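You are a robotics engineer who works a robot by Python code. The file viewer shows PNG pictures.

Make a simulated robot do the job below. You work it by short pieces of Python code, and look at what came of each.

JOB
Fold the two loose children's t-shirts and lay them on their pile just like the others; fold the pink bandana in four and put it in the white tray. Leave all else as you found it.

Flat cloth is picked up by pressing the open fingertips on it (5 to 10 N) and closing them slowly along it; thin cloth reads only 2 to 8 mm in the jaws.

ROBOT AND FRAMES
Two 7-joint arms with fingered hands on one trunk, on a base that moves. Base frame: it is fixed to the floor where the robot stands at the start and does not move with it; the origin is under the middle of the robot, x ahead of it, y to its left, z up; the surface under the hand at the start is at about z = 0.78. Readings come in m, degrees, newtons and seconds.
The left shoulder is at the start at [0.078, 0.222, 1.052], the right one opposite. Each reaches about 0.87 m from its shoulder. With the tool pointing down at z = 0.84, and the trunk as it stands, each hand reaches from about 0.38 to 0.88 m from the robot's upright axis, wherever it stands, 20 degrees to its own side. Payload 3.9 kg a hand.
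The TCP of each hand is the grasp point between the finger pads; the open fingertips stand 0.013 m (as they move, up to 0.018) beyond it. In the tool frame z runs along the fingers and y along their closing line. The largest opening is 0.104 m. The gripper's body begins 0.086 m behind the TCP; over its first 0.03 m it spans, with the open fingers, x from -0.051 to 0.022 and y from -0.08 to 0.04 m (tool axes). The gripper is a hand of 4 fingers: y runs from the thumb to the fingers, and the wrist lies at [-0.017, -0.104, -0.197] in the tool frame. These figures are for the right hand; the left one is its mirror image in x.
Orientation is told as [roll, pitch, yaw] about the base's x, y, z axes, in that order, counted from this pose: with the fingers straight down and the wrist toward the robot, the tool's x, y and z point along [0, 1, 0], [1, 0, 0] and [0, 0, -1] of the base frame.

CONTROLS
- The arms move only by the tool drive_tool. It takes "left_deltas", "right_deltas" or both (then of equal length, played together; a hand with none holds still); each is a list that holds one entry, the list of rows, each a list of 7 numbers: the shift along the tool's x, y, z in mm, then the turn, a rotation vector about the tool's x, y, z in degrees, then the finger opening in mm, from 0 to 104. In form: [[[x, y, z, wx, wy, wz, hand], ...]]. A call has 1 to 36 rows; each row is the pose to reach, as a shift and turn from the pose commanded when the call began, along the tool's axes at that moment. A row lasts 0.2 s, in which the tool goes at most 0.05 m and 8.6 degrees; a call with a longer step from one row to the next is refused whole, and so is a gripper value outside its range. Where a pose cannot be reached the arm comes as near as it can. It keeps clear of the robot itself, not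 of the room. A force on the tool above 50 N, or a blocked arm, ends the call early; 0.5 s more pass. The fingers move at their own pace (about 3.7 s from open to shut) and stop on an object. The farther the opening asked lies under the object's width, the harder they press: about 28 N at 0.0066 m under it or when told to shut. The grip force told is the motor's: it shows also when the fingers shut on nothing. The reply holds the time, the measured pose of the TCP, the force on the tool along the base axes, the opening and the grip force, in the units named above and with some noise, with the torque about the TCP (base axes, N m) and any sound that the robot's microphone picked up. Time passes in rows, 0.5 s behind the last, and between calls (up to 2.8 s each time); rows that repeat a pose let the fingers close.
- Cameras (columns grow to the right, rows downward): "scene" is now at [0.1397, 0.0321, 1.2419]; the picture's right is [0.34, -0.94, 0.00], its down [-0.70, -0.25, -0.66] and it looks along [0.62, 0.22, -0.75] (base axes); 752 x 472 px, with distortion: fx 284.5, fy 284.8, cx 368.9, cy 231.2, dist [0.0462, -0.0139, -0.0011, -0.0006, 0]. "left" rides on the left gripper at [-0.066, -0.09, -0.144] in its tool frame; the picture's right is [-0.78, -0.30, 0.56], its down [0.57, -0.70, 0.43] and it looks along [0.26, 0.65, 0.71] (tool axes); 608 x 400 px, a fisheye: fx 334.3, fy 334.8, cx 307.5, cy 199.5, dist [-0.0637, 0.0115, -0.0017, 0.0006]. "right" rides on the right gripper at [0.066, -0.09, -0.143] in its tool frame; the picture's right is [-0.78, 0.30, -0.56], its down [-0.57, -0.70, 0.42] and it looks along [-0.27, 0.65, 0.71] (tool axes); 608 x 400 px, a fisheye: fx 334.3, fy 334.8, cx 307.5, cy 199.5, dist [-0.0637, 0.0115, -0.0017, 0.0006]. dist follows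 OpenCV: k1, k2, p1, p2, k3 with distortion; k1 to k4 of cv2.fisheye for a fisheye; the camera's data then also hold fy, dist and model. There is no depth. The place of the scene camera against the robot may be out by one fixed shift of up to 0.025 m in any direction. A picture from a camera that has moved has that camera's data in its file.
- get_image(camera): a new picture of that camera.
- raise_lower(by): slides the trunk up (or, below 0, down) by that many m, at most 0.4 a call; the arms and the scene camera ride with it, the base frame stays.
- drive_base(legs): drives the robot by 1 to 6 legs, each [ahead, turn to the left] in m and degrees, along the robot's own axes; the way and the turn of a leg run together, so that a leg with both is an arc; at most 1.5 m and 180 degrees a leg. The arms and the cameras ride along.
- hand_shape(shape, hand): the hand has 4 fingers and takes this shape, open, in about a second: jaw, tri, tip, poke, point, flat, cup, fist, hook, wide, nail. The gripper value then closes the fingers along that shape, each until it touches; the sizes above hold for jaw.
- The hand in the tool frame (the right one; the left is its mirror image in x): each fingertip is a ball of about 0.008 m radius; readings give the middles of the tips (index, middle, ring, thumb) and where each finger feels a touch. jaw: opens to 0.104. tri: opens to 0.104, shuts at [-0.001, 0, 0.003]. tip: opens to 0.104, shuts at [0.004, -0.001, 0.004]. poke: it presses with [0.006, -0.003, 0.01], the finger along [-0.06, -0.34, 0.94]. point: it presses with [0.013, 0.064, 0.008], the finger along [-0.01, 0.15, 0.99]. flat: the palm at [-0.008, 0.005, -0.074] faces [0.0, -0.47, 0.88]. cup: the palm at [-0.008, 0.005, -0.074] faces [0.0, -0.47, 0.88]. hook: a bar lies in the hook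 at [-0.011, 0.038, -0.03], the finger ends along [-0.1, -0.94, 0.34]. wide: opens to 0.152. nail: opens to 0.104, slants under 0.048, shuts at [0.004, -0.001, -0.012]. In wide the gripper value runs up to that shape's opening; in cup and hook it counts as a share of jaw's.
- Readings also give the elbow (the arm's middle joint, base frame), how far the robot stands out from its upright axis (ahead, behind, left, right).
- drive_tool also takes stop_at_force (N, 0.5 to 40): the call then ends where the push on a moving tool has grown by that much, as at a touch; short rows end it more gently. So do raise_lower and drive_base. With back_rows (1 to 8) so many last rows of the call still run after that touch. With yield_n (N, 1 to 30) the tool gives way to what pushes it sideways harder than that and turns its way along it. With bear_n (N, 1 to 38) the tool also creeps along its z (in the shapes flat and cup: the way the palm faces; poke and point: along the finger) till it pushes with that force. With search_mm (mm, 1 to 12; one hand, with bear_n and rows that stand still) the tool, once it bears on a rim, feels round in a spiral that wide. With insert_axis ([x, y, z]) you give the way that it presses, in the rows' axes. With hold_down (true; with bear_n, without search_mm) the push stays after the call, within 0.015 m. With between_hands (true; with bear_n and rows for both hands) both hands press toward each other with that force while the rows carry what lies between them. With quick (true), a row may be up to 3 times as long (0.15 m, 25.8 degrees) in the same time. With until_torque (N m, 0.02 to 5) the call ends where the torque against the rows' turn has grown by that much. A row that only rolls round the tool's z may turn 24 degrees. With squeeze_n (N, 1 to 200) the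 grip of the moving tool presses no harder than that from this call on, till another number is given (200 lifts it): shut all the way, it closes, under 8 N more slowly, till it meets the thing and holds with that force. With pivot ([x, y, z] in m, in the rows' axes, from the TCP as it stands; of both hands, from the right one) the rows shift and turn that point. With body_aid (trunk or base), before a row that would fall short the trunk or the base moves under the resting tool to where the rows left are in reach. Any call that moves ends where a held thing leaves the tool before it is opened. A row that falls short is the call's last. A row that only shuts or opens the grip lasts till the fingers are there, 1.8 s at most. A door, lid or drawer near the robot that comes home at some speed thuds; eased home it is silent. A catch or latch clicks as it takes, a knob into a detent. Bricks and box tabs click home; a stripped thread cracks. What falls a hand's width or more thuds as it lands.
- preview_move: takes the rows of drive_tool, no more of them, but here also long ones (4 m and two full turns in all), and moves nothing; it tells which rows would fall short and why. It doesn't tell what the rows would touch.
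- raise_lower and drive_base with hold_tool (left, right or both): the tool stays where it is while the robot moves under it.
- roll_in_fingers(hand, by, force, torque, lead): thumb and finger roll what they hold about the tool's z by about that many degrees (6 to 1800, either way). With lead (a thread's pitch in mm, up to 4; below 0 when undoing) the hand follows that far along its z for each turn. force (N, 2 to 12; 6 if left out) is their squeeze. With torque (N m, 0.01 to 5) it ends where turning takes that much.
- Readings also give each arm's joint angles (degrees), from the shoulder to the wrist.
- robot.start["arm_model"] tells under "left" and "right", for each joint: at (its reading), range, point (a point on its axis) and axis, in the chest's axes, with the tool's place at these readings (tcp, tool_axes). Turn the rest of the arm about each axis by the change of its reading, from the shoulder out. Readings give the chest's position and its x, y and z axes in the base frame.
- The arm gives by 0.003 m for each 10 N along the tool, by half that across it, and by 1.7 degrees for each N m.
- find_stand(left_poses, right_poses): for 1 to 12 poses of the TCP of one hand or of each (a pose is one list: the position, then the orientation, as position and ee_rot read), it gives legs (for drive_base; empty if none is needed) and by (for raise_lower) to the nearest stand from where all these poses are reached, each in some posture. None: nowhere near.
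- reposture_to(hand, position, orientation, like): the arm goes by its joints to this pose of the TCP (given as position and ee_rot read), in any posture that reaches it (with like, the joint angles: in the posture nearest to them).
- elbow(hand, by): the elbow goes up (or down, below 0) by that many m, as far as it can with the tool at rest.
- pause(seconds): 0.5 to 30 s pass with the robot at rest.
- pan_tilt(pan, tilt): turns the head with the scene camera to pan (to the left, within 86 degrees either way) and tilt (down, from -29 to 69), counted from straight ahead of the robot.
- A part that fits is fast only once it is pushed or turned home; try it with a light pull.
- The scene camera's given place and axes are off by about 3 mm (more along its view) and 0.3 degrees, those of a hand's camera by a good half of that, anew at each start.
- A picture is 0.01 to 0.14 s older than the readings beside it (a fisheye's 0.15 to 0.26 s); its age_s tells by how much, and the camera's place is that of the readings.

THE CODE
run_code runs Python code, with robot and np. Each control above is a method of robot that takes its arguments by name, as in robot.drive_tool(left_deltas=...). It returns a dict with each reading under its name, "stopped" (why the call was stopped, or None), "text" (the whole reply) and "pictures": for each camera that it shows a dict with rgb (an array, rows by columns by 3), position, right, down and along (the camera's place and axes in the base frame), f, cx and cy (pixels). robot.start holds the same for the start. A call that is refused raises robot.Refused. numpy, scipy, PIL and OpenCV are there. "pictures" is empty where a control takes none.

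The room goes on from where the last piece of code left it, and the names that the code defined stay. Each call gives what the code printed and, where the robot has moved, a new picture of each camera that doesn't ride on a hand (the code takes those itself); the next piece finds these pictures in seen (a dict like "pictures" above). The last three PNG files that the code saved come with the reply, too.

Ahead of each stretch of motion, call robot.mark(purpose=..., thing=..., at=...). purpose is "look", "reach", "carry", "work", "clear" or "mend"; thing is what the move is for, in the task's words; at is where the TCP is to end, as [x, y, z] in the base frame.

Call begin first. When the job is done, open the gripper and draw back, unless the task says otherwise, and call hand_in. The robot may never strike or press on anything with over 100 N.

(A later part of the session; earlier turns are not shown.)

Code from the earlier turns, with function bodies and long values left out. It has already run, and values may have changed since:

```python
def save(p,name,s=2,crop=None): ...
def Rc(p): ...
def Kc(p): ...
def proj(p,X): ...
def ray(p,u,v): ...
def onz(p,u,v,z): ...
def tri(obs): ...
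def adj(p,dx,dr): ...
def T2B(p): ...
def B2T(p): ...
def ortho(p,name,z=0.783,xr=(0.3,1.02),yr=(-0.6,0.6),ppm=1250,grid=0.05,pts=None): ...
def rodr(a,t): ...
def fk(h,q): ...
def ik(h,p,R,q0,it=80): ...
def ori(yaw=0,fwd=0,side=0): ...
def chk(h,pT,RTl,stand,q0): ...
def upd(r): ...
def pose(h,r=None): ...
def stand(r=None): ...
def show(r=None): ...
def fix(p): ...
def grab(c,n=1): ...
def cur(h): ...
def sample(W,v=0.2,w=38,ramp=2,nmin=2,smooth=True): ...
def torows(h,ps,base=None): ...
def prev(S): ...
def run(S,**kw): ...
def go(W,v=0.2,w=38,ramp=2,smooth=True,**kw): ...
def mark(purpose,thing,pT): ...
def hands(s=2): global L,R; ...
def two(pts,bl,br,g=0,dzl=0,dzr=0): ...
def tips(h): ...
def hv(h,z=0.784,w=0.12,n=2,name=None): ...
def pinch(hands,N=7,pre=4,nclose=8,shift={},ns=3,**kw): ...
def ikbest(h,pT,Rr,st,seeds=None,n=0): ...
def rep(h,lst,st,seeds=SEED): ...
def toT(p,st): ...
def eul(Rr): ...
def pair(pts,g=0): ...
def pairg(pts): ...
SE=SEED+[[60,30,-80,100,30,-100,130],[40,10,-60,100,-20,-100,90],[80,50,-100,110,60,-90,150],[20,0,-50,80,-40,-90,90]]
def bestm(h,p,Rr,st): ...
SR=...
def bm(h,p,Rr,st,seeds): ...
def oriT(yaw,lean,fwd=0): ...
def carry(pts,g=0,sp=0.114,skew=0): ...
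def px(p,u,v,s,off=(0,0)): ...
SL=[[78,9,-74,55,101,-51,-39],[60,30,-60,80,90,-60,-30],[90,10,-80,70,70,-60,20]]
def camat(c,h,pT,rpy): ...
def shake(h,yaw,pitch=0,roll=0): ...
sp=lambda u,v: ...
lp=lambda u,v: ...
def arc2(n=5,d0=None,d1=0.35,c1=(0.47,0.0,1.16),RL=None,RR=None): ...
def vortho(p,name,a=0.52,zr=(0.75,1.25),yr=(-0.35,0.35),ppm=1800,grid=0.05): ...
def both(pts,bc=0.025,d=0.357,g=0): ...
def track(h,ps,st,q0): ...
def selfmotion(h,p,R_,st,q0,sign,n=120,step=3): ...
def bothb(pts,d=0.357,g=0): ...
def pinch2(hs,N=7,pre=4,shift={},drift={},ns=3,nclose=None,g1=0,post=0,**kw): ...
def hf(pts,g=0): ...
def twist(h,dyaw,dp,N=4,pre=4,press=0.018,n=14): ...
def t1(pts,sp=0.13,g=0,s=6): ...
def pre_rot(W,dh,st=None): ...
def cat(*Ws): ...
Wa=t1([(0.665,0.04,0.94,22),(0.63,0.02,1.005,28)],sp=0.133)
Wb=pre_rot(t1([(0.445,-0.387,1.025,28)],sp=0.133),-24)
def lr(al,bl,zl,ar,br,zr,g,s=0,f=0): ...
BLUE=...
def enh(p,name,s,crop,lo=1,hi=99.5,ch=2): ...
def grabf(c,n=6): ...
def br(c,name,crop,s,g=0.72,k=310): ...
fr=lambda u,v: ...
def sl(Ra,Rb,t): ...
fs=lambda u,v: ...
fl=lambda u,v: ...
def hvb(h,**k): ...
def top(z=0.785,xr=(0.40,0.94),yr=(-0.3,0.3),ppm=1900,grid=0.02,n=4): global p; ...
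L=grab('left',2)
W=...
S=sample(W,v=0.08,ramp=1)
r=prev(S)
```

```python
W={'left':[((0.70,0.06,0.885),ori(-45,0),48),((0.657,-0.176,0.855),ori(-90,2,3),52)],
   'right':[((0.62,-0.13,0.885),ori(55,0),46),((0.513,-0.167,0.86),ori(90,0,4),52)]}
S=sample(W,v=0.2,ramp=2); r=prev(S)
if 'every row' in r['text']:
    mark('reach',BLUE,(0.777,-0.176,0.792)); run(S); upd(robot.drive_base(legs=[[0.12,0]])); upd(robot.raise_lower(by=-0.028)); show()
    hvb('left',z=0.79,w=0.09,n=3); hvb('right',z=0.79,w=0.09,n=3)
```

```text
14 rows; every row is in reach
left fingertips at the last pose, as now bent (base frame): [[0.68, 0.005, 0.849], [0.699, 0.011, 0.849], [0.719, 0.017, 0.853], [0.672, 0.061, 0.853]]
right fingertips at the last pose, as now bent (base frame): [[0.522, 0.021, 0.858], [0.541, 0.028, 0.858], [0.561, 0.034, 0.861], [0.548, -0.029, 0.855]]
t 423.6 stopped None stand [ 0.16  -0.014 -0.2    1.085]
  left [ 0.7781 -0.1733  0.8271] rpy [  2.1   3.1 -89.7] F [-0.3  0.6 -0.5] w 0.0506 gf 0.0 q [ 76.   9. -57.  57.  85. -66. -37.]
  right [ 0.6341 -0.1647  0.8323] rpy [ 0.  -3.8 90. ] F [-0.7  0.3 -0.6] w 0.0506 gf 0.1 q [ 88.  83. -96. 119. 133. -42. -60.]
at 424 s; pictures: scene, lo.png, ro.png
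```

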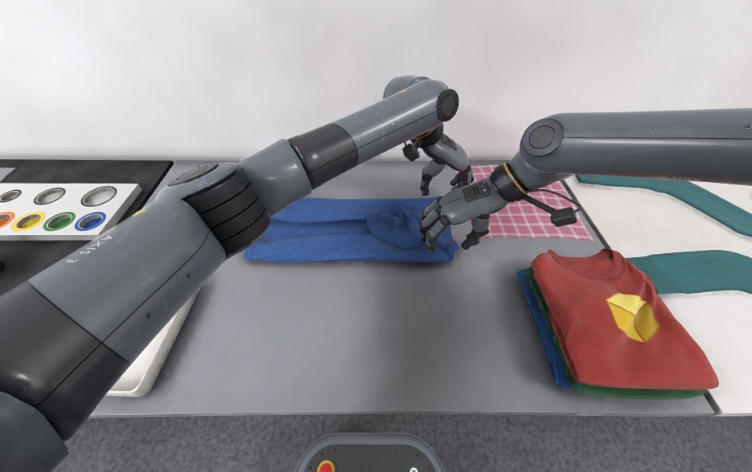

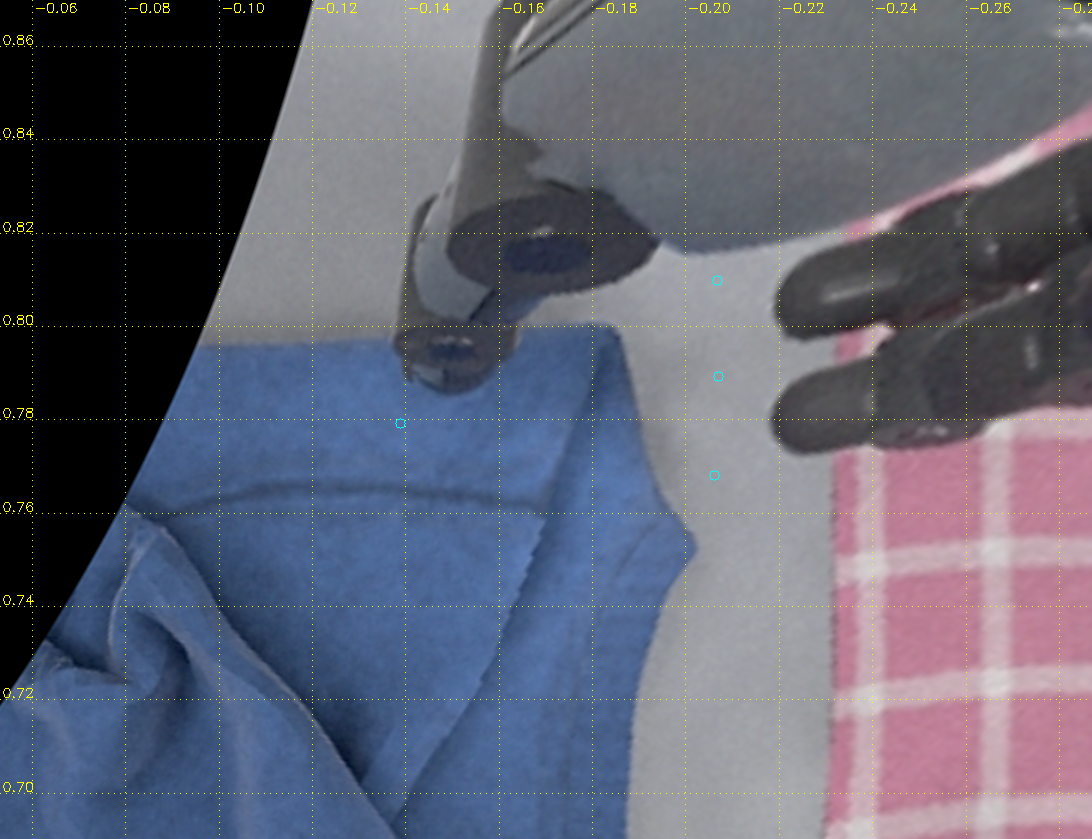

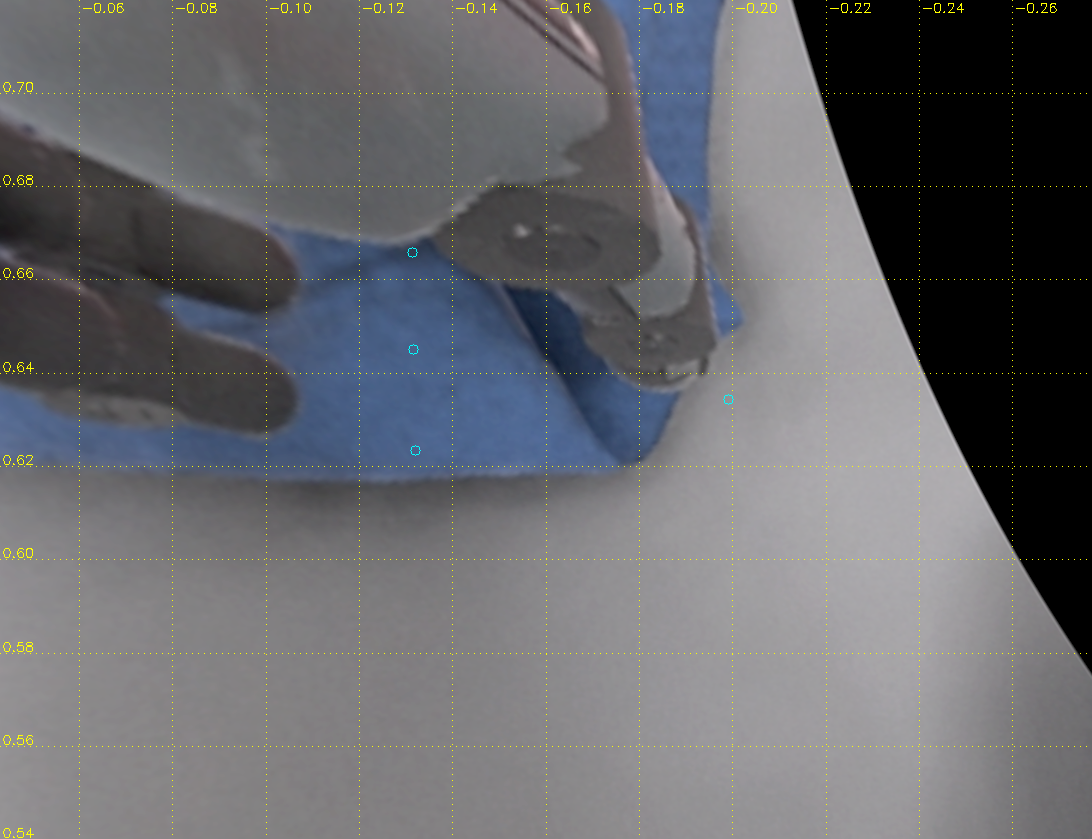

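```python
show()
```

```text
t 423.6 stopped None stand [ 0.16  -0.014 -0.2    1.085]
  left [ 0.7781 -0.1733  0.8271] rpy [  2.1   3.1 -89.7] F [-0.3  0.6 -0.5] w 0.0506 gf 0.0 q [ 76.   9. -57.  57.  85. -66. -37.]
  right [ 0.6341 -0.1647  0.8323] rpy [ 0.  -3.8 90. ] F [-0.7  0.3 -0.6] w 0.0506 gf 0.1 q [ 88.  83. -96. 119. 133. -42. -60.]
at 424 s; pictures: none, as the robot has not moved
```

```python
top(z=0.787,xr=(0.50,0.94),yr=(-0.35,0.3),ppm=1700)
hv('left'); hv('right')
```

```text
at 424 s; pictures: o.png, lo.png, ro.png
```

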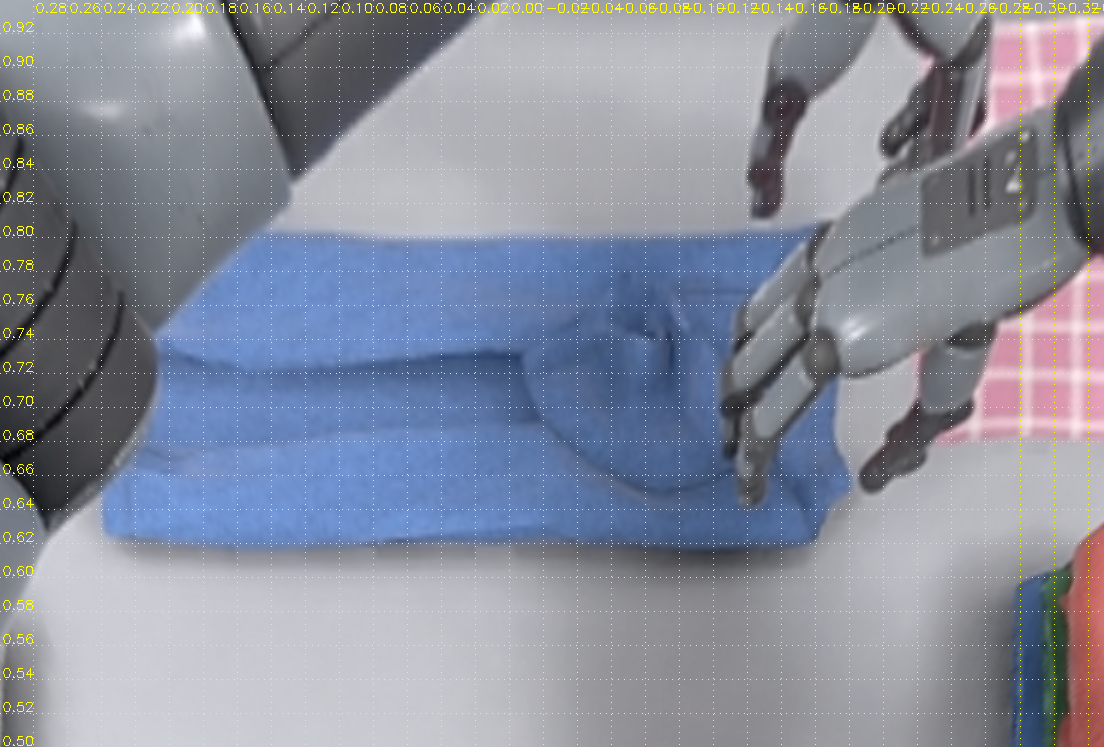

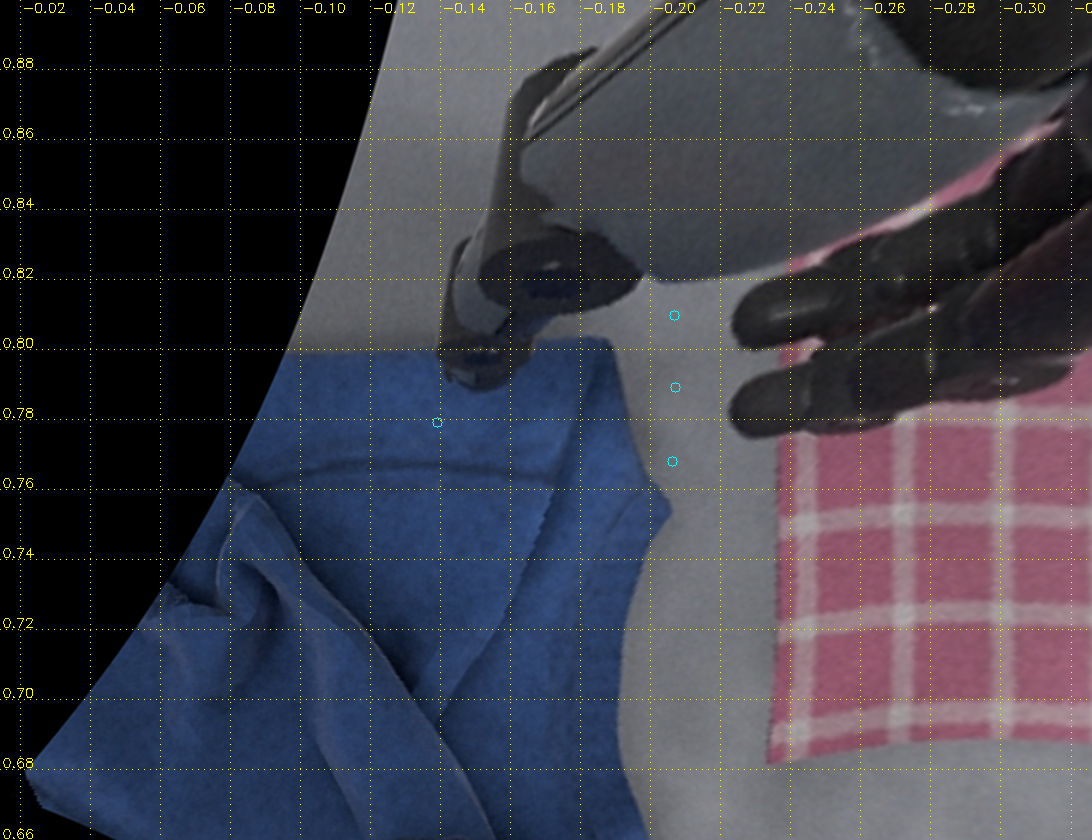

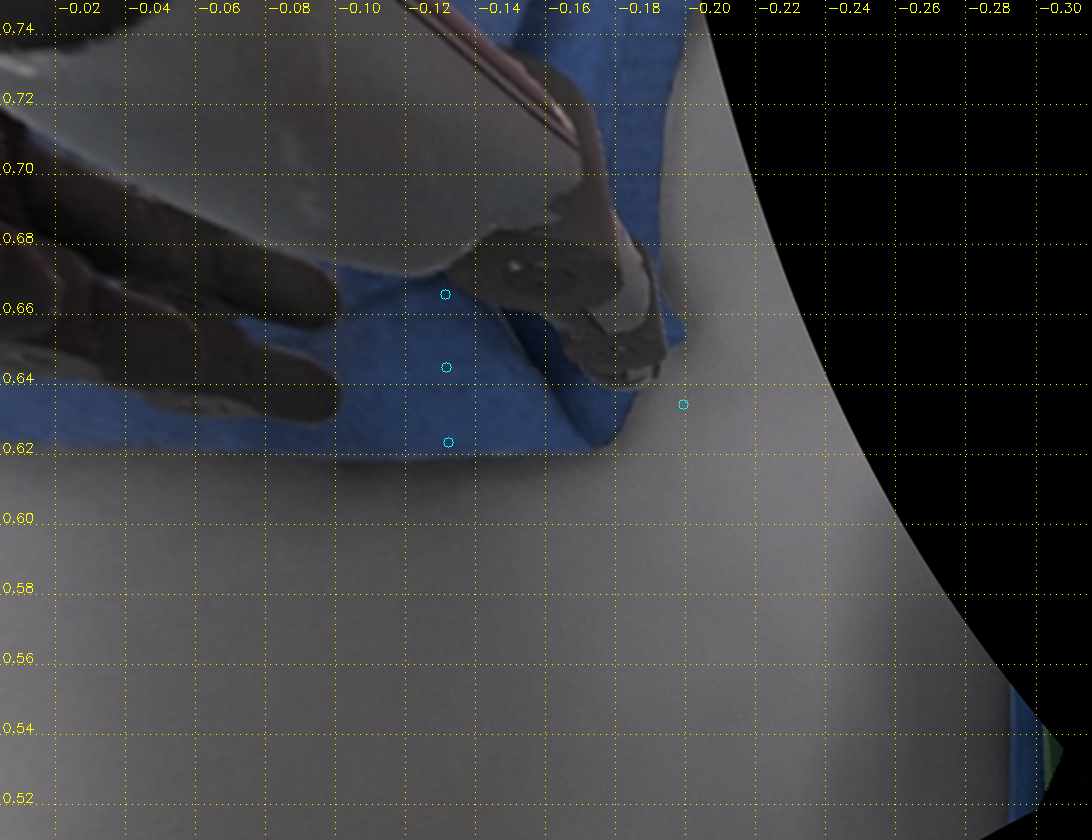

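```python
r=pinch2(['left','right'],N=8,shift={'left':(0,-0.005,-0.027),'right':(0.002,-0.005,-0.027)},drift={h:(0,0.02,0) for h in ['left','right']},pre=6,post=2)
show()
hands(1.5)
```

```text
t 427.4 stopped None stand [ 0.158 -0.015 -0.2    1.085]
  left [ 0.7776 -0.1612  0.7921] rpy [  2.2   2.6 -89.7] F [ 0.5 -2.6  9. ] w 0.0093 gf 27.8 q [ 72.  10. -57.  57.  83. -64. -39.]
  right [ 0.6363 -0.149   0.7978] rpy [-0.3 -4.  89.9] F [-1.  -2.4  9.4] w 0.007 gf 28.2 q [ 84.  78. -96. 117. 130. -38. -60.]
   left_mean force [1.4, -2.48, 8.76]
   left_touch [[-0.0126, 0.0154, 0.013], None, None, None]
   right_mean force [0.0, -2.47, 9.26]
   left joints allow a turn about the tool's z of [10.0, -70.0]
   right joints allow a turn about the tool's z of [20.0, -60.0]
at 427 s; pictures: scene, l.png, r.png
```

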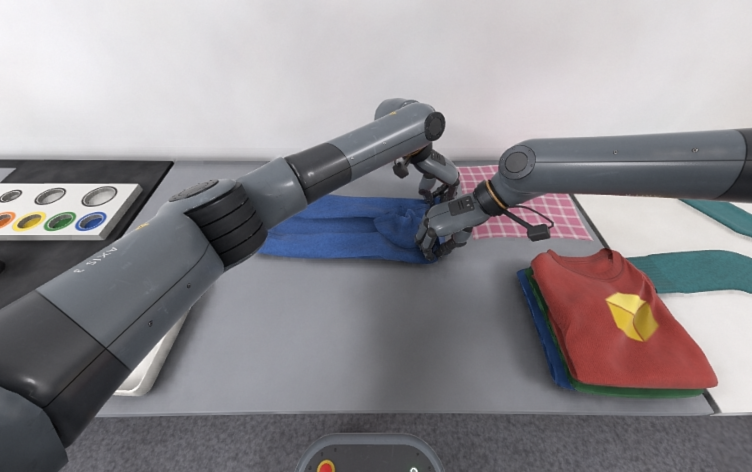

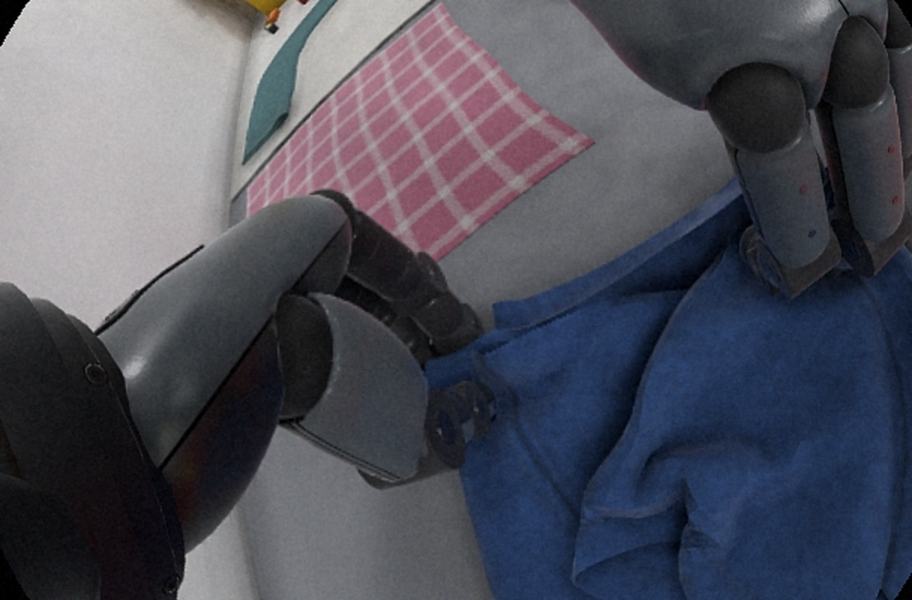

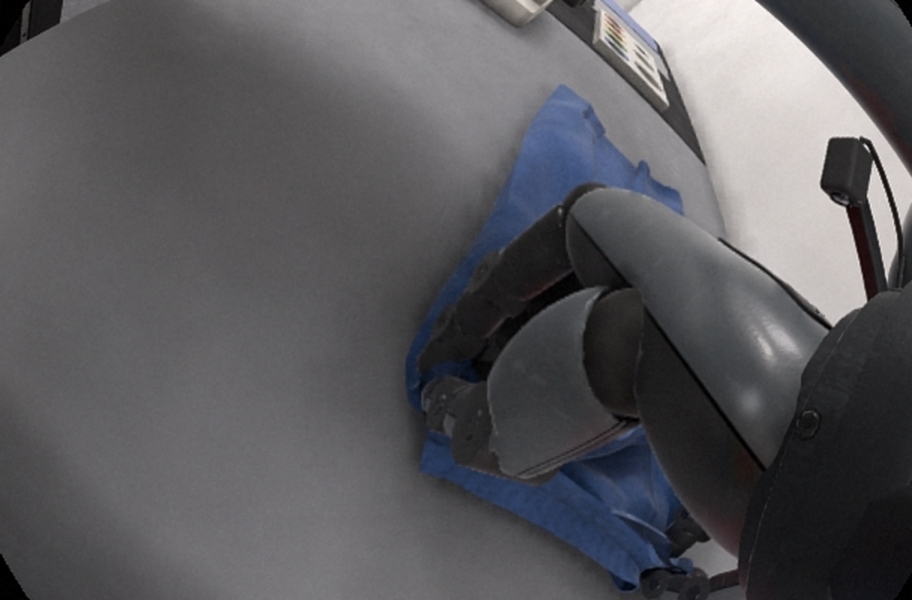

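```python
def hfb(pts,g=0):
    return {'left':[((0.7775+da,b-0.006,z-0.003),ori(-90,2,s),g) for da,b,z,s in pts],'right':[((0.6363+da,b+0.006,z+0.003),ori(90,0,s),g) for da,b,z,s in pts]}
W=hfb([(0,-0.148,0.83,3),(0,-0.10,0.895,0),(0,0.03,0.955,-8),(0,0.115,0.93,-17),(0,0.174,0.872,-26),(0,0.188,0.842,-30)])
S=sample(W,v=0.13); print(len(S['left']))
r=prev(S); print(r['text'][:600] if r else None)
```

```text
20
20 rows; every row is in reach
left fingertips at the last pose, as now bent (base frame): [[0.682, 0.398, 0.84], [0.7, 0.406, 0.84], [0.716, 0.417, 0.84], [0.683, 0.417, 0.836]]
right fingertips at the last pose, as now bent (base frame): [[0.536, 0.385, 0.83], [0.554, 0.39, 0.832], [0.573, 0.394, 0.836], [0.546, 0.378, 0.842]]
every row is in reach
left fingertips at the last pose, as now bent (base frame): [[0.682, 0.398, 0.84], [0.7, 0.406, 0.84], [0.716, 0.417, 0.84], [0.683, 0.417, 0.836]]
right fingertips at the last pose, as now bent (base frame): [[0.536, 0.385, 0.83], [0.554, 0.39, 0.832], [0.573, 0.394, 0.836], [0.546, 0.378, 0.842]]
at 427 s; pictures: scene
```

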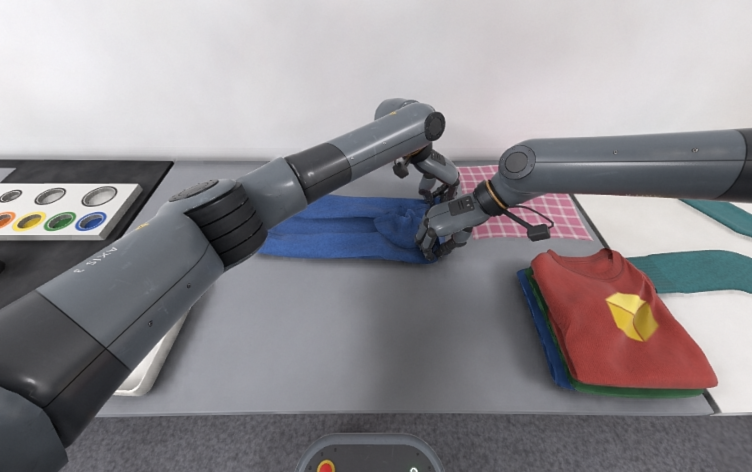

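```python
mark('work',BLUE,(0.707,0.188,0.842))
r=run(S); show()
top(z=0.795,xr=(0.50,0.94),yr=(-0.15,0.35),ppm=1900)
hands(1.5)
```

```text
t 431.9 stopped None stand [ 0.16  -0.014 -0.2    1.085]
  left [0.7791 0.1853 0.8363] rpy [  1.7 -29.2 -89.9] F [ 0.2  0.6 -0.6] w 0.0051 gf 27.5 q [ 42.  45. -19.  69. 116. -85. -76.]
  right [0.6359 0.1942 0.8402] rpy [ 0.3 30.1 90.4] F [0.7 0.8 0.4] w 0.0048 gf 28.2 q [110.   1. -96.  65. 117. -64. -12.]
   left joints allow a turn about the tool's z of [50.0, -70.0]
   right joints allow a turn about the tool's z of [10.0, -10.0]
at 432 s; pictures: scene, o.png, l.png, r.png
```

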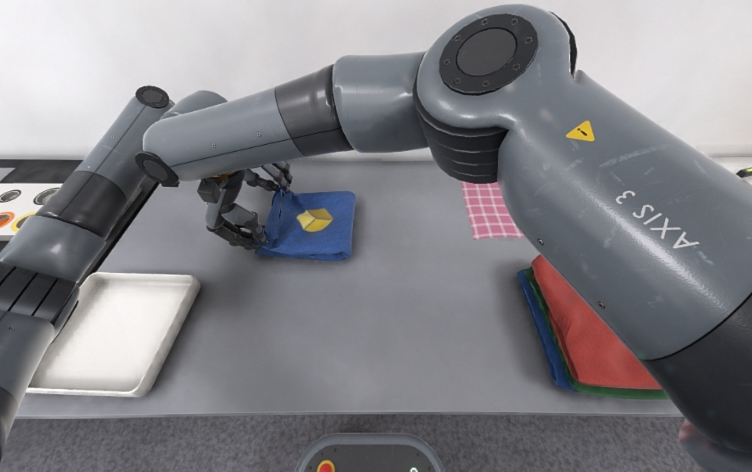

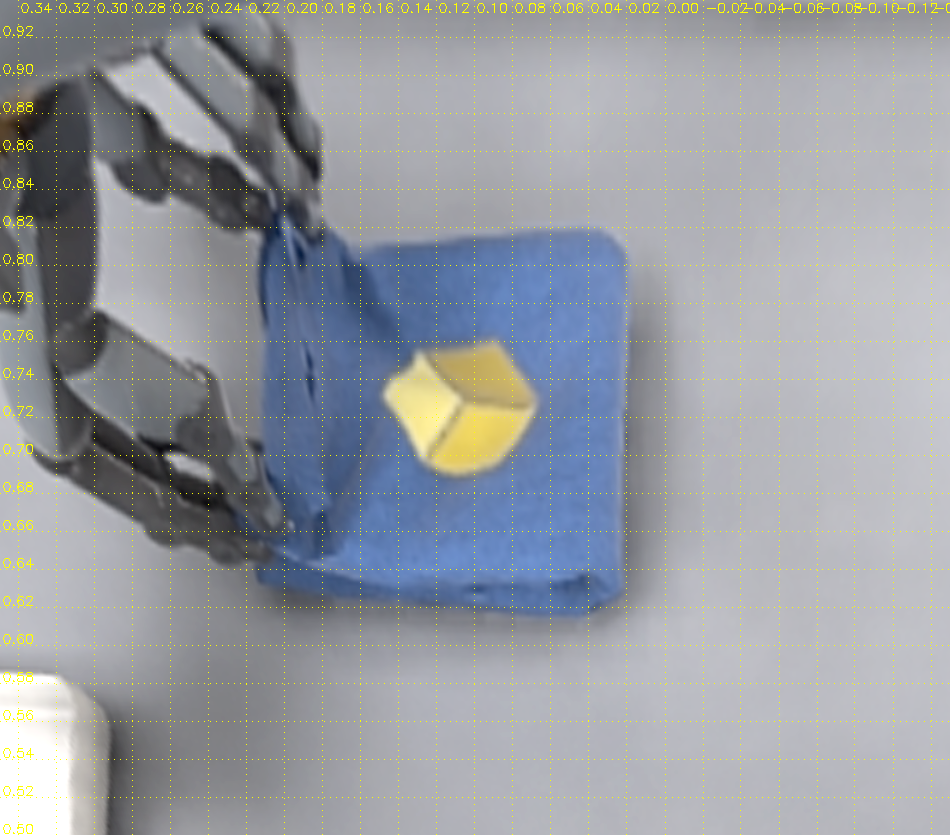

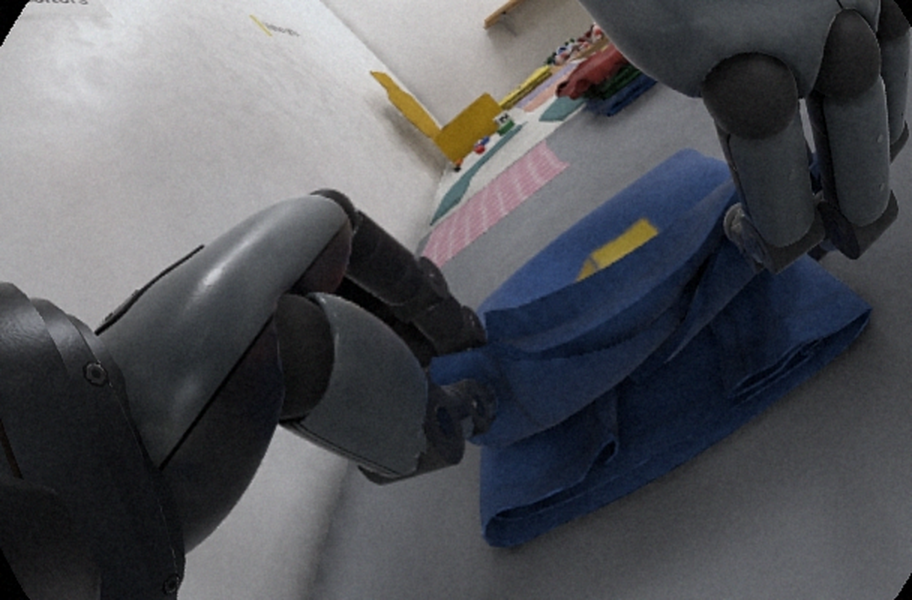

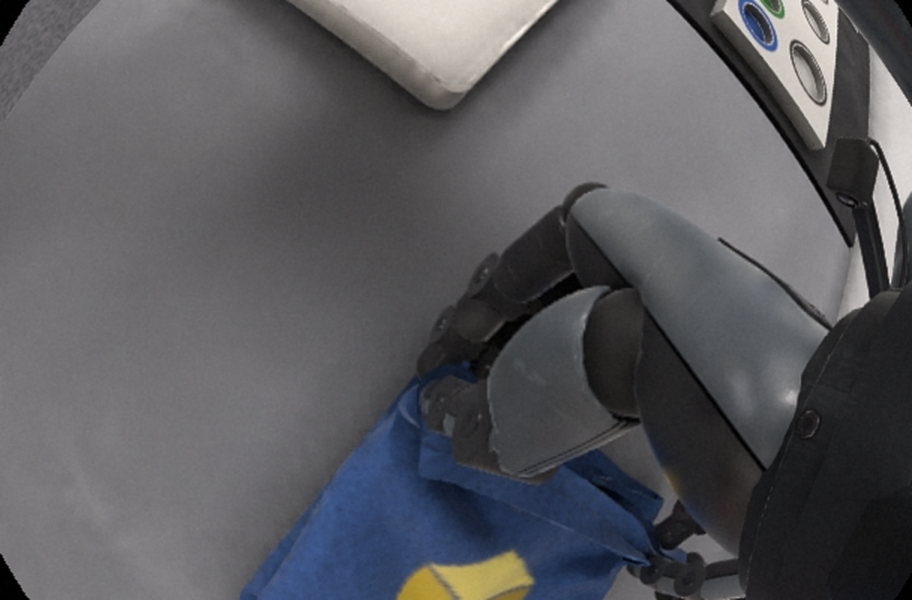

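```python
c=grab('left',2)
ortho(c,'lo.png',z=0.785,xr=(0.58,0.84),yr=(0.0,0.32),ppm=3200,grid=0.02,pts=tips('left')+tips('right'))
p=grab('scene',4); save(p,'s.png',5,(190,150,380,290))
```

```text
at 432 s; pictures: lo.png, s.png
```

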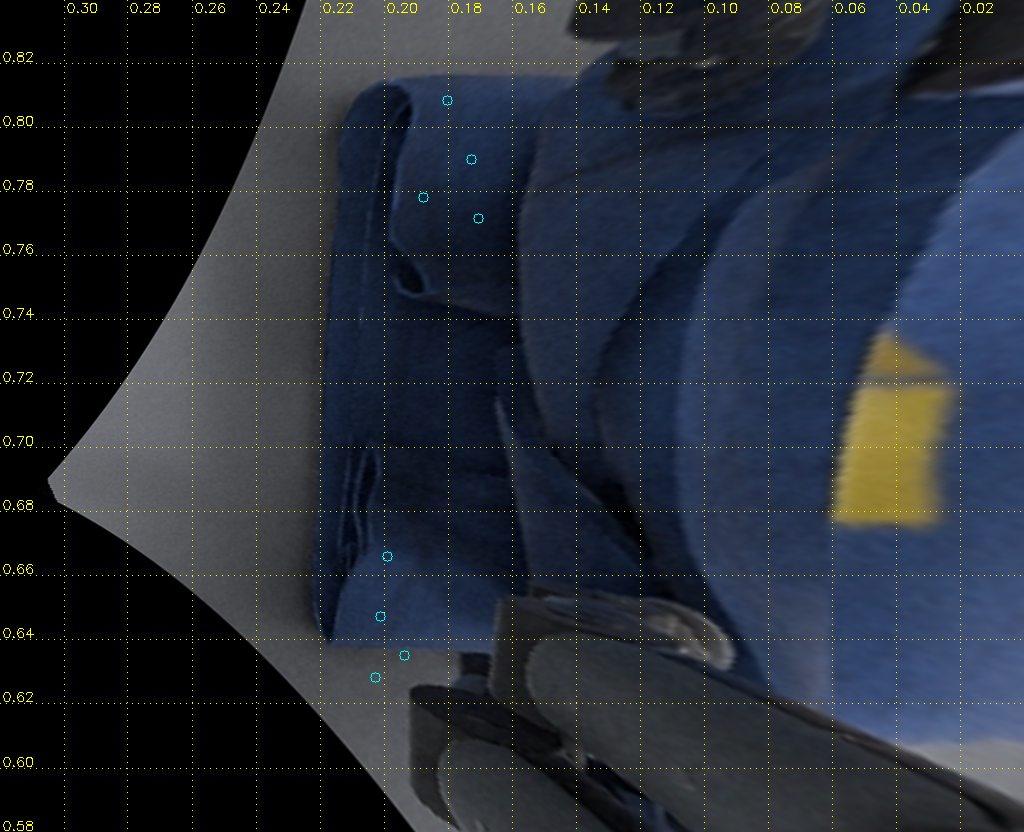

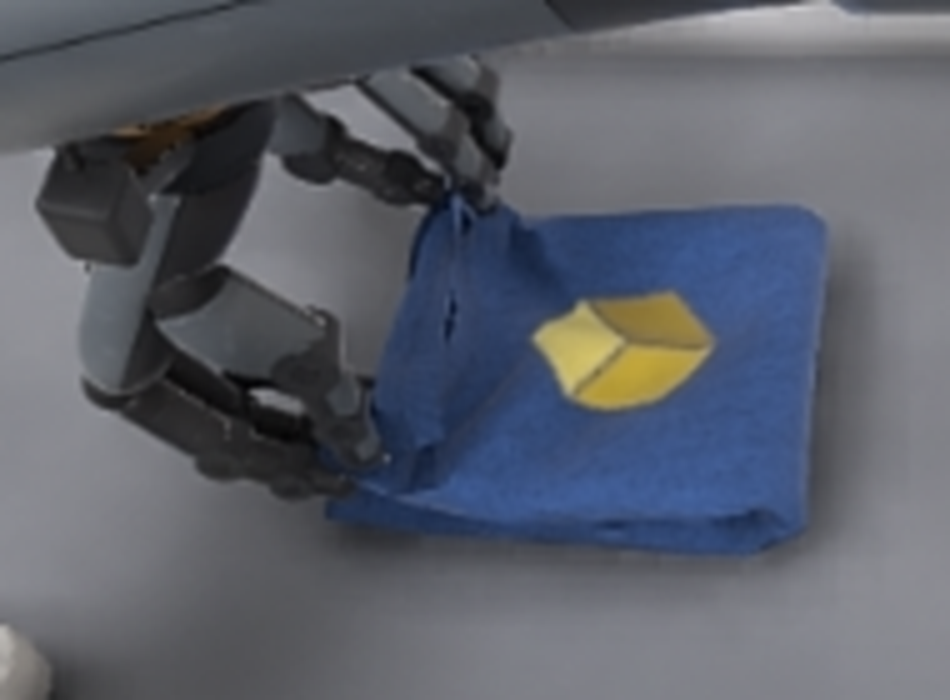

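```python
def hfg(pts):
    W={'left':[],'right':[]}
    for da,b,z,s,g in pts:
        w=hfb([(da,b,z,s)],g)
        for h in W: W[h]+=w[h]
    return W
W=hfg([(0.002,0.187,0.823,-24,0),(0.002,0.196,0.818,-8,46),(0.002,0.255,0.818,-6,32),(0.002,0.275,0.86,-6,32)])
S=sample(W,v=[0.06,0.06,0.06,0.1]); print(len(S['left']))
r=prev(S); 
if 'every row' in r['text']:
    mark('clear',BLUE,(0.707,0.275,0.86))
    r=run(S); show()
    top(z=0.795,xr=(0.50,0.94),yr=(-0.15,0.35),ppm=1900)
    hands(1.5)
```

```text
18
18 rows; every row is in reach
left fingertips at the last pose, as now bent (base frame): [[0.657, 0.478, 0.853], [0.674, 0.486, 0.855], [0.69, 0.499, 0.857], [0.658, 0.496, 0.857]]
right fingertips at the last pose, as now bent (base frame): [[0.511, 0.471, 0.857], [0.53, 0.475, 0.857], [0.55, 0.477, 0.862], [0.522, 0.461, 0.864]]
t 436.1 stopped None stand [ 0.16  -0.014 -0.2    1.084]
  left [0.7796 0.2698 0.8565] rpy [  2.3  -6.3 -90.1] F [-0.2  0.2 -0.5] w 0.0298 gf 0.1 q [ 48.  55. -26.  73. 106. -89. -71.]
  right [0.6391 0.281  0.8624] rpy [ 0.3  6.3 89.8] F [-0.1  0.3  0.1] w 0.0314 gf 0.0 q [106.   3. -90.  66. 116. -45. -13.]
   left joints allow a turn about the tool's z of [90.0, -60.0]
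   right joints allow a turn about the tool's z of [20.0, -20.0]
at 436 s; pictures: scene, o.png, l.png, r.png
```

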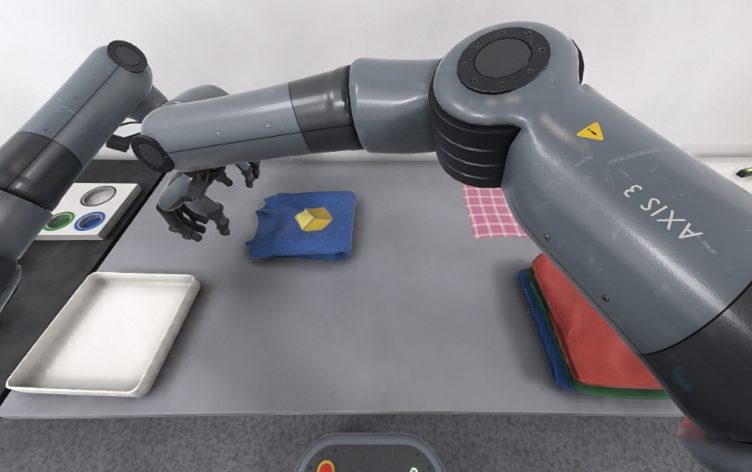

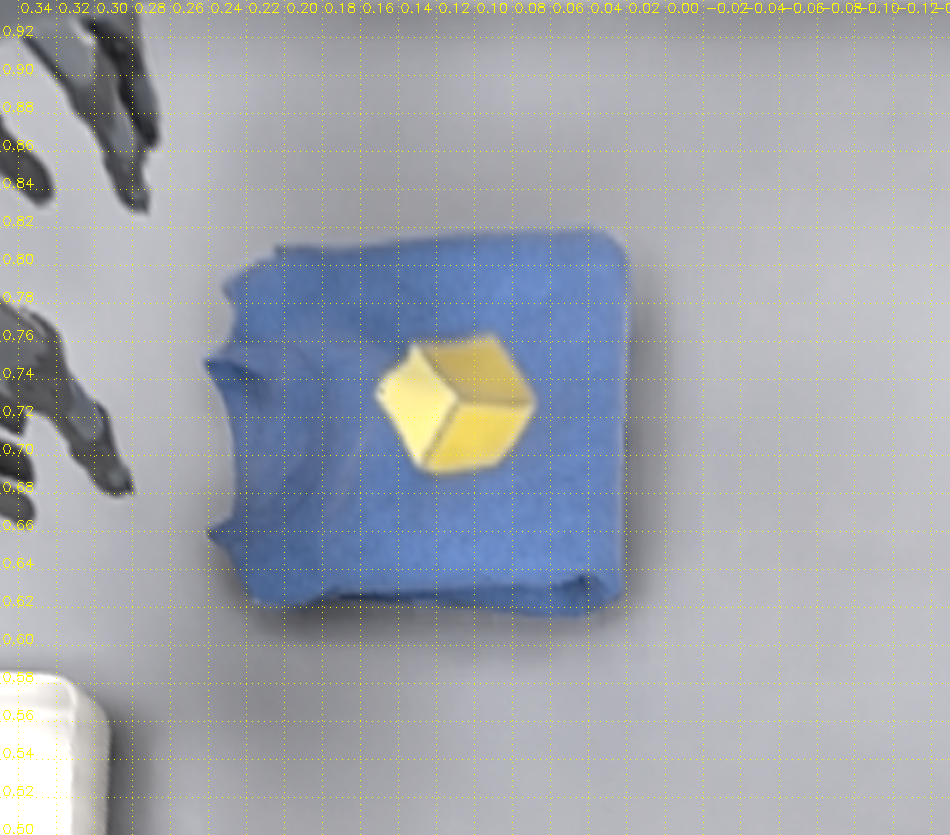

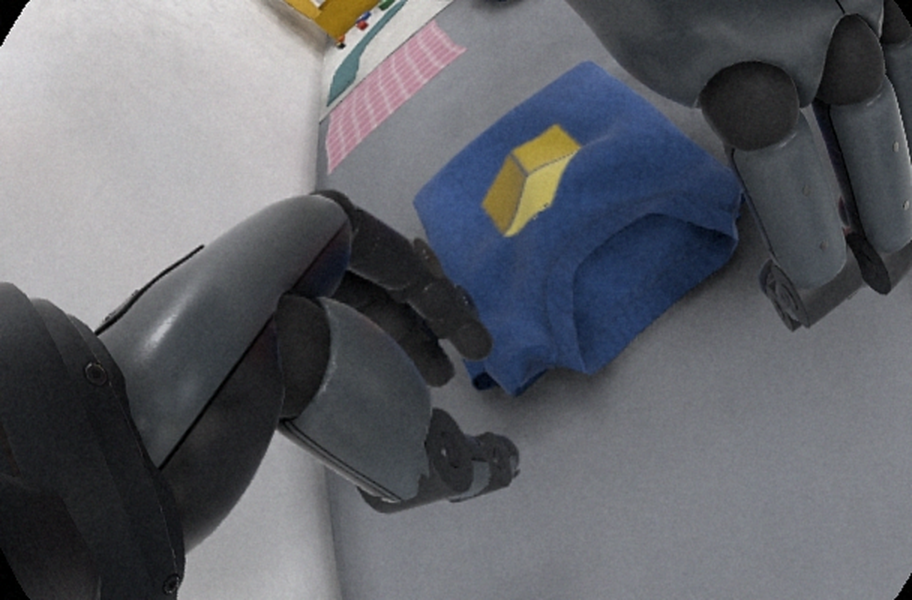

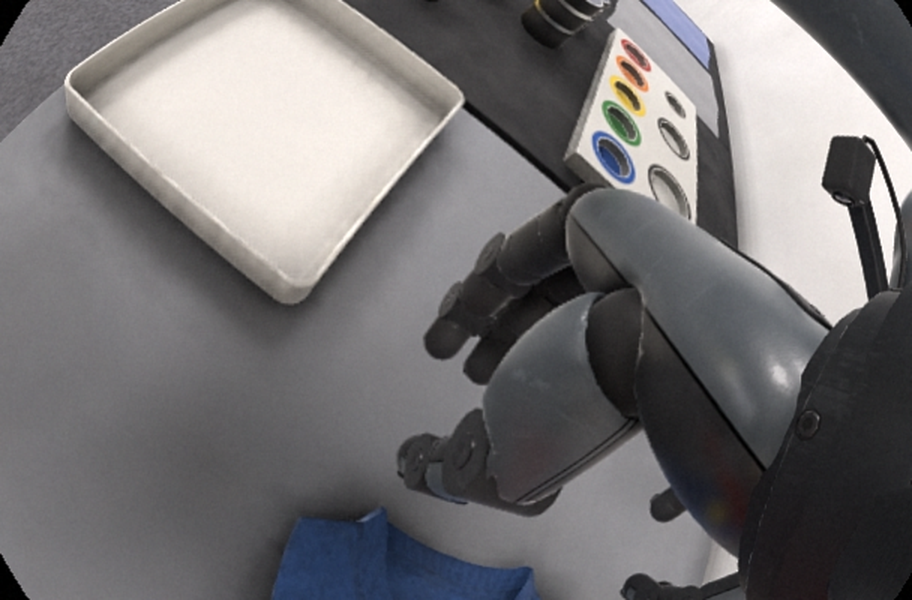

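```python
print(Wa if 'Wa' in globals() else None)
print({h:[(np.round(p_,3)) for p_,R_,g in Wb[h]] for h in Wb})
lay=[(0.445,-0.387,1.05,28),(0.452,-0.386,0.995,28),(0.474,-0.386,0.96,24),(0.518,-0.386,0.908,12),(0.543,-0.386,0.872,2)]
Wl=t1(lay,sp=0.133)
for st in [(0.04,-0.014,-24,1.085),(0.04,-0.014,-24,1.14),(0.04,-0.014,-30,1.085),(0.07,-0.014,-30,1.085),(0.10,-0.014,-35,1.085),(0.16,-0.014,-40,1.085),(0.16,-0.014,-50,1.085)]:
    print(st)
    for h in ['left','right']:
        print('  ',h,[ (lambda b:(b[0] if b else None))(bm(h,p_,R_,st,SE+SL+SR)) for p_,R_,g in Wl[h]], bm(h,*Wl[h][0][:2],st,SE+SL+SR))
```

```text
{'left': [((0.665, 0.10650000000000001, 0.9369999999999999), array([[ 0.9272,  0.    ,  0.3746],
       [ 0.0392, -0.9945, -0.0969],
       [ 0.3726,  0.1045, -0.9221]]), 0), ((0.63, 0.08650000000000001, 1.002), array([[ 0.8829,  0.    ,  0.4695],
       [ 0.0491, -0.9945, -0.0923],
       [ 0.4669,  0.1045, -0.8781]]), 0)], 'right': [((0.666, -0.026500000000000003, 0.943), array([[-0.9272,  0.    ,  0.3746],
       [ 0.0392,  0.9945,  0.0969],
       [-0.3726,  0.1045, -0.9221]]), 0), ((0.631, -0.0465, 1.0079999999999998), array([[-0.8829,  0.    ,  0.4695],
       [ 0.0491,  0.9945,  0.0923],
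       [-0.4669,  0.1045, -0.8781]]), 0)]}
{'left': [array([ 0.546, -0.164,  1.022])], 'right': [array([ 0.601, -0.285,  1.028])]}
(0.04, -0.014, -24, 1.085)
   left [23, 22, 26, 35, 44] (23, [70, 25, -48, 121, 41, -91, 18])
   right [31, 35, 34, 31, 23] (31, [50, 78, -19, 100, 131, -84, -83])
(0.04, -0.014, -24, 1.14)
   left [22, 24, 27, 36, 47] (22, [60, 22, -51, 122, 31, -89, 15])
   right [35, 39, 38, 35, 26] (35, [42, 77, -18, 103, 128, -80, -87])
(0.04, -0.014, -30, 1.085)
   left [18, 17, 22, 29, 38] (18, [64, 27, -43, 126, 38, -96, 16])
   right [32, 34, 36, 30, 17] (32, [63, 72, -32, 95, 131, -83, -85])
(0.07, -0.014, -30, 1.085)
   left [15, 15, 19, 26, 33] (15, [68, 29, -47, 129, 40, -97, 23])
   right [30, 35, 34, 31, 23] (30, [54, 73, -21, 101, 130, -85, -82])
(0.1, -0.014, -35, 1.085)
   left [10, 9, 13, 18, 24] (10, [66, 30, -46, 134, 38, -104, 28])
   right [29, 34, 35, 31, 24] (29, [56, 70, -23, 102, 130, -86, -82])
(0.16, -0.014, -40, 1.085)
   left [3, 4, 6, 9, 14] (3, [70, 29, -50, 139, 39, -112, 39])
   right [28, 32, 32, 32, 26] (28, [53, 71, -20, 107, 133, -87, -83])
(0.16, -0.014, -50, 1.085)
   left [None, 2, 2, 3, 5] None
   right [29, 33, 34, 30, 20] (29, [71, 61, -38, 98, 134, -86, -87])
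at 436 s; pictures: none, as the robot has not moved
```

```python
W={'left':[((0.785,0.30,0.88),ori(-90,1,-6),42),((0.79,0.315,0.895),ori(-90,0,-6),50)],
   'right':[((0.68,0.20,0.872),ori(90,0,2),70),((0.706,0.122,0.838),ori(90,0,0),100)]}
S=sample(W,v=0.13); r=prev(S)
# preview the twist as well
S2={'right':S['right'][::3]+[((np.array((0.706,0.122,0.815))+np.array((-0.02,-0.05,0))*t),ori(90-92*t,0,0),100) for t in np.linspace(0,1,14)]}
r2=prev(S2)
```

```text
13 rows; every row is in reach
left fingertips at the last pose, as now bent (base frame): [[0.655, 0.515, 0.894], [0.674, 0.521, 0.894], [0.694, 0.528, 0.898], [0.649, 0.563, 0.89]]
right fingertips at the last pose, as now bent (base frame): [[0.619, 0.351, 0.834], [0.638, 0.358, 0.834], [0.658, 0.365, 0.838], [0.643, 0.308, 0.835]]
19 rows; every row is in reach
right fingertips at the last pose, as now bent (base frame): [[0.651, 0.293, 0.811], [0.657, 0.274, 0.811], [0.663, 0.254, 0.814], [0.607, 0.272, 0.811]]
at 436 s; pictures: scene
```

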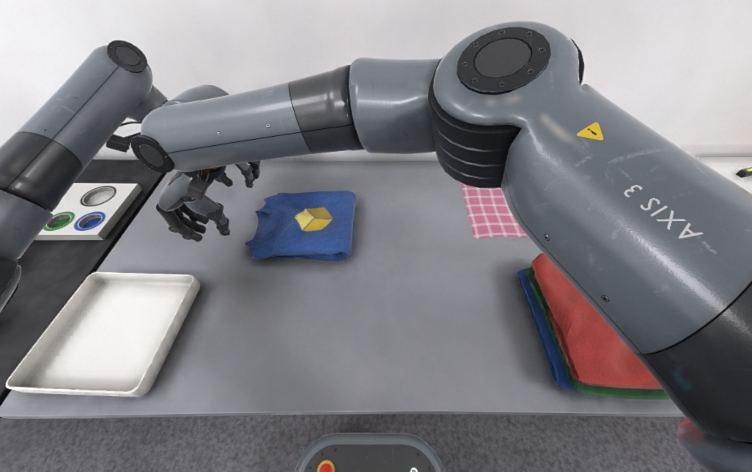

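```python
mark('reach',BLUE,(0.706,0.122,0.838))
r=run(S); show()
hv('right',z=0.80,w=0.14)
```

```text
t 439.1 stopped None stand [ 0.16  -0.014 -0.2    1.084]
  left [0.7899 0.314  0.8949] rpy [ -0.4  -6.  -89.9] F [ 0.   0.4 -0.7] w 0.0486 gf 0.0 q [ 56.  55. -26.  60. 106. -99. -75.]
  right [0.7062 0.1225 0.8381] rpy [-0.1 -0.3 90.1] F [-0.5  1.1 -0.3] w 0.0979 gf 0.1 q [ 95.  31. -91.  87. 117. -40. -28.]
   left joints allow a turn about the tool's z of [30.0, -250.0]
   right joints allow a turn about the tool's z of [20.0, -60.0]
at 439 s; pictures: scene, ro.png
```

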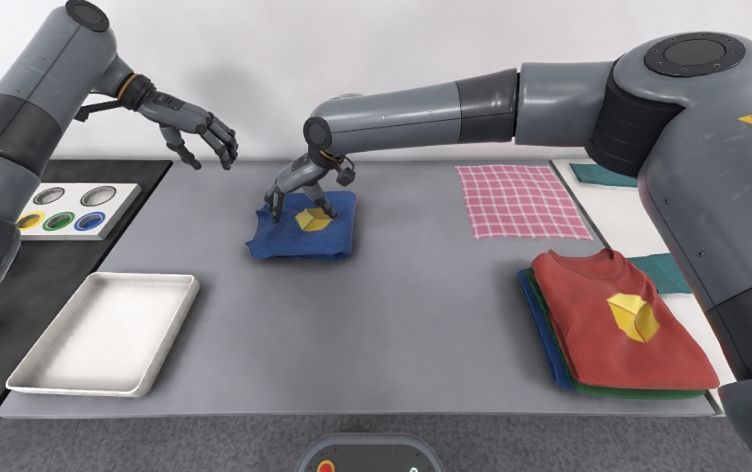

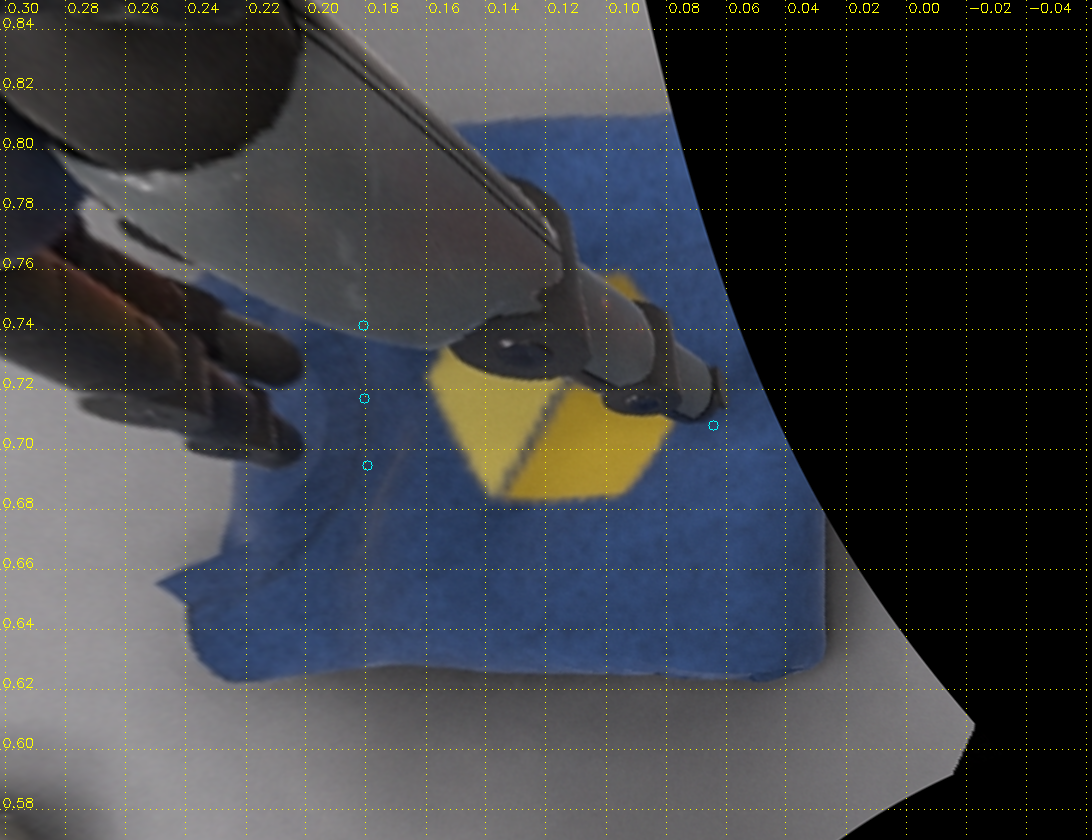

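```python
mark('work',BLUE,(0.686,0.072,0.805))
r=twist('right',-92,(-0.02,-0.05),press=0.025,pre=5); show()
top(z=0.80,xr=(0.50,0.90),yr=(-0.15,0.30),ppm=2200)
hands(1.5)
```

```text
t 443.4 stopped None stand [ 0.16  -0.014 -0.2    1.084]
  left [0.7896 0.3141 0.8951] rpy [ -0.3  -6.  -89.9] F [ 0.4  0.2 -0.7] w 0.0486 gf 0.0 q [ 56.  55. -26.  60. 106. -99. -75.]
  right [0.6857 0.073  0.8005] rpy [-0.1 -1.  -1.5] F [-0.5  0.9  3.4] w 0.0979 gf 0.1 q [  94.   30. -103.  110.   48.  -72.  115.]
   right joints allow a turn about the tool's z of [90.0, -70.0]
at 445 s; pictures: scene, o.png, l.png, r.png
```

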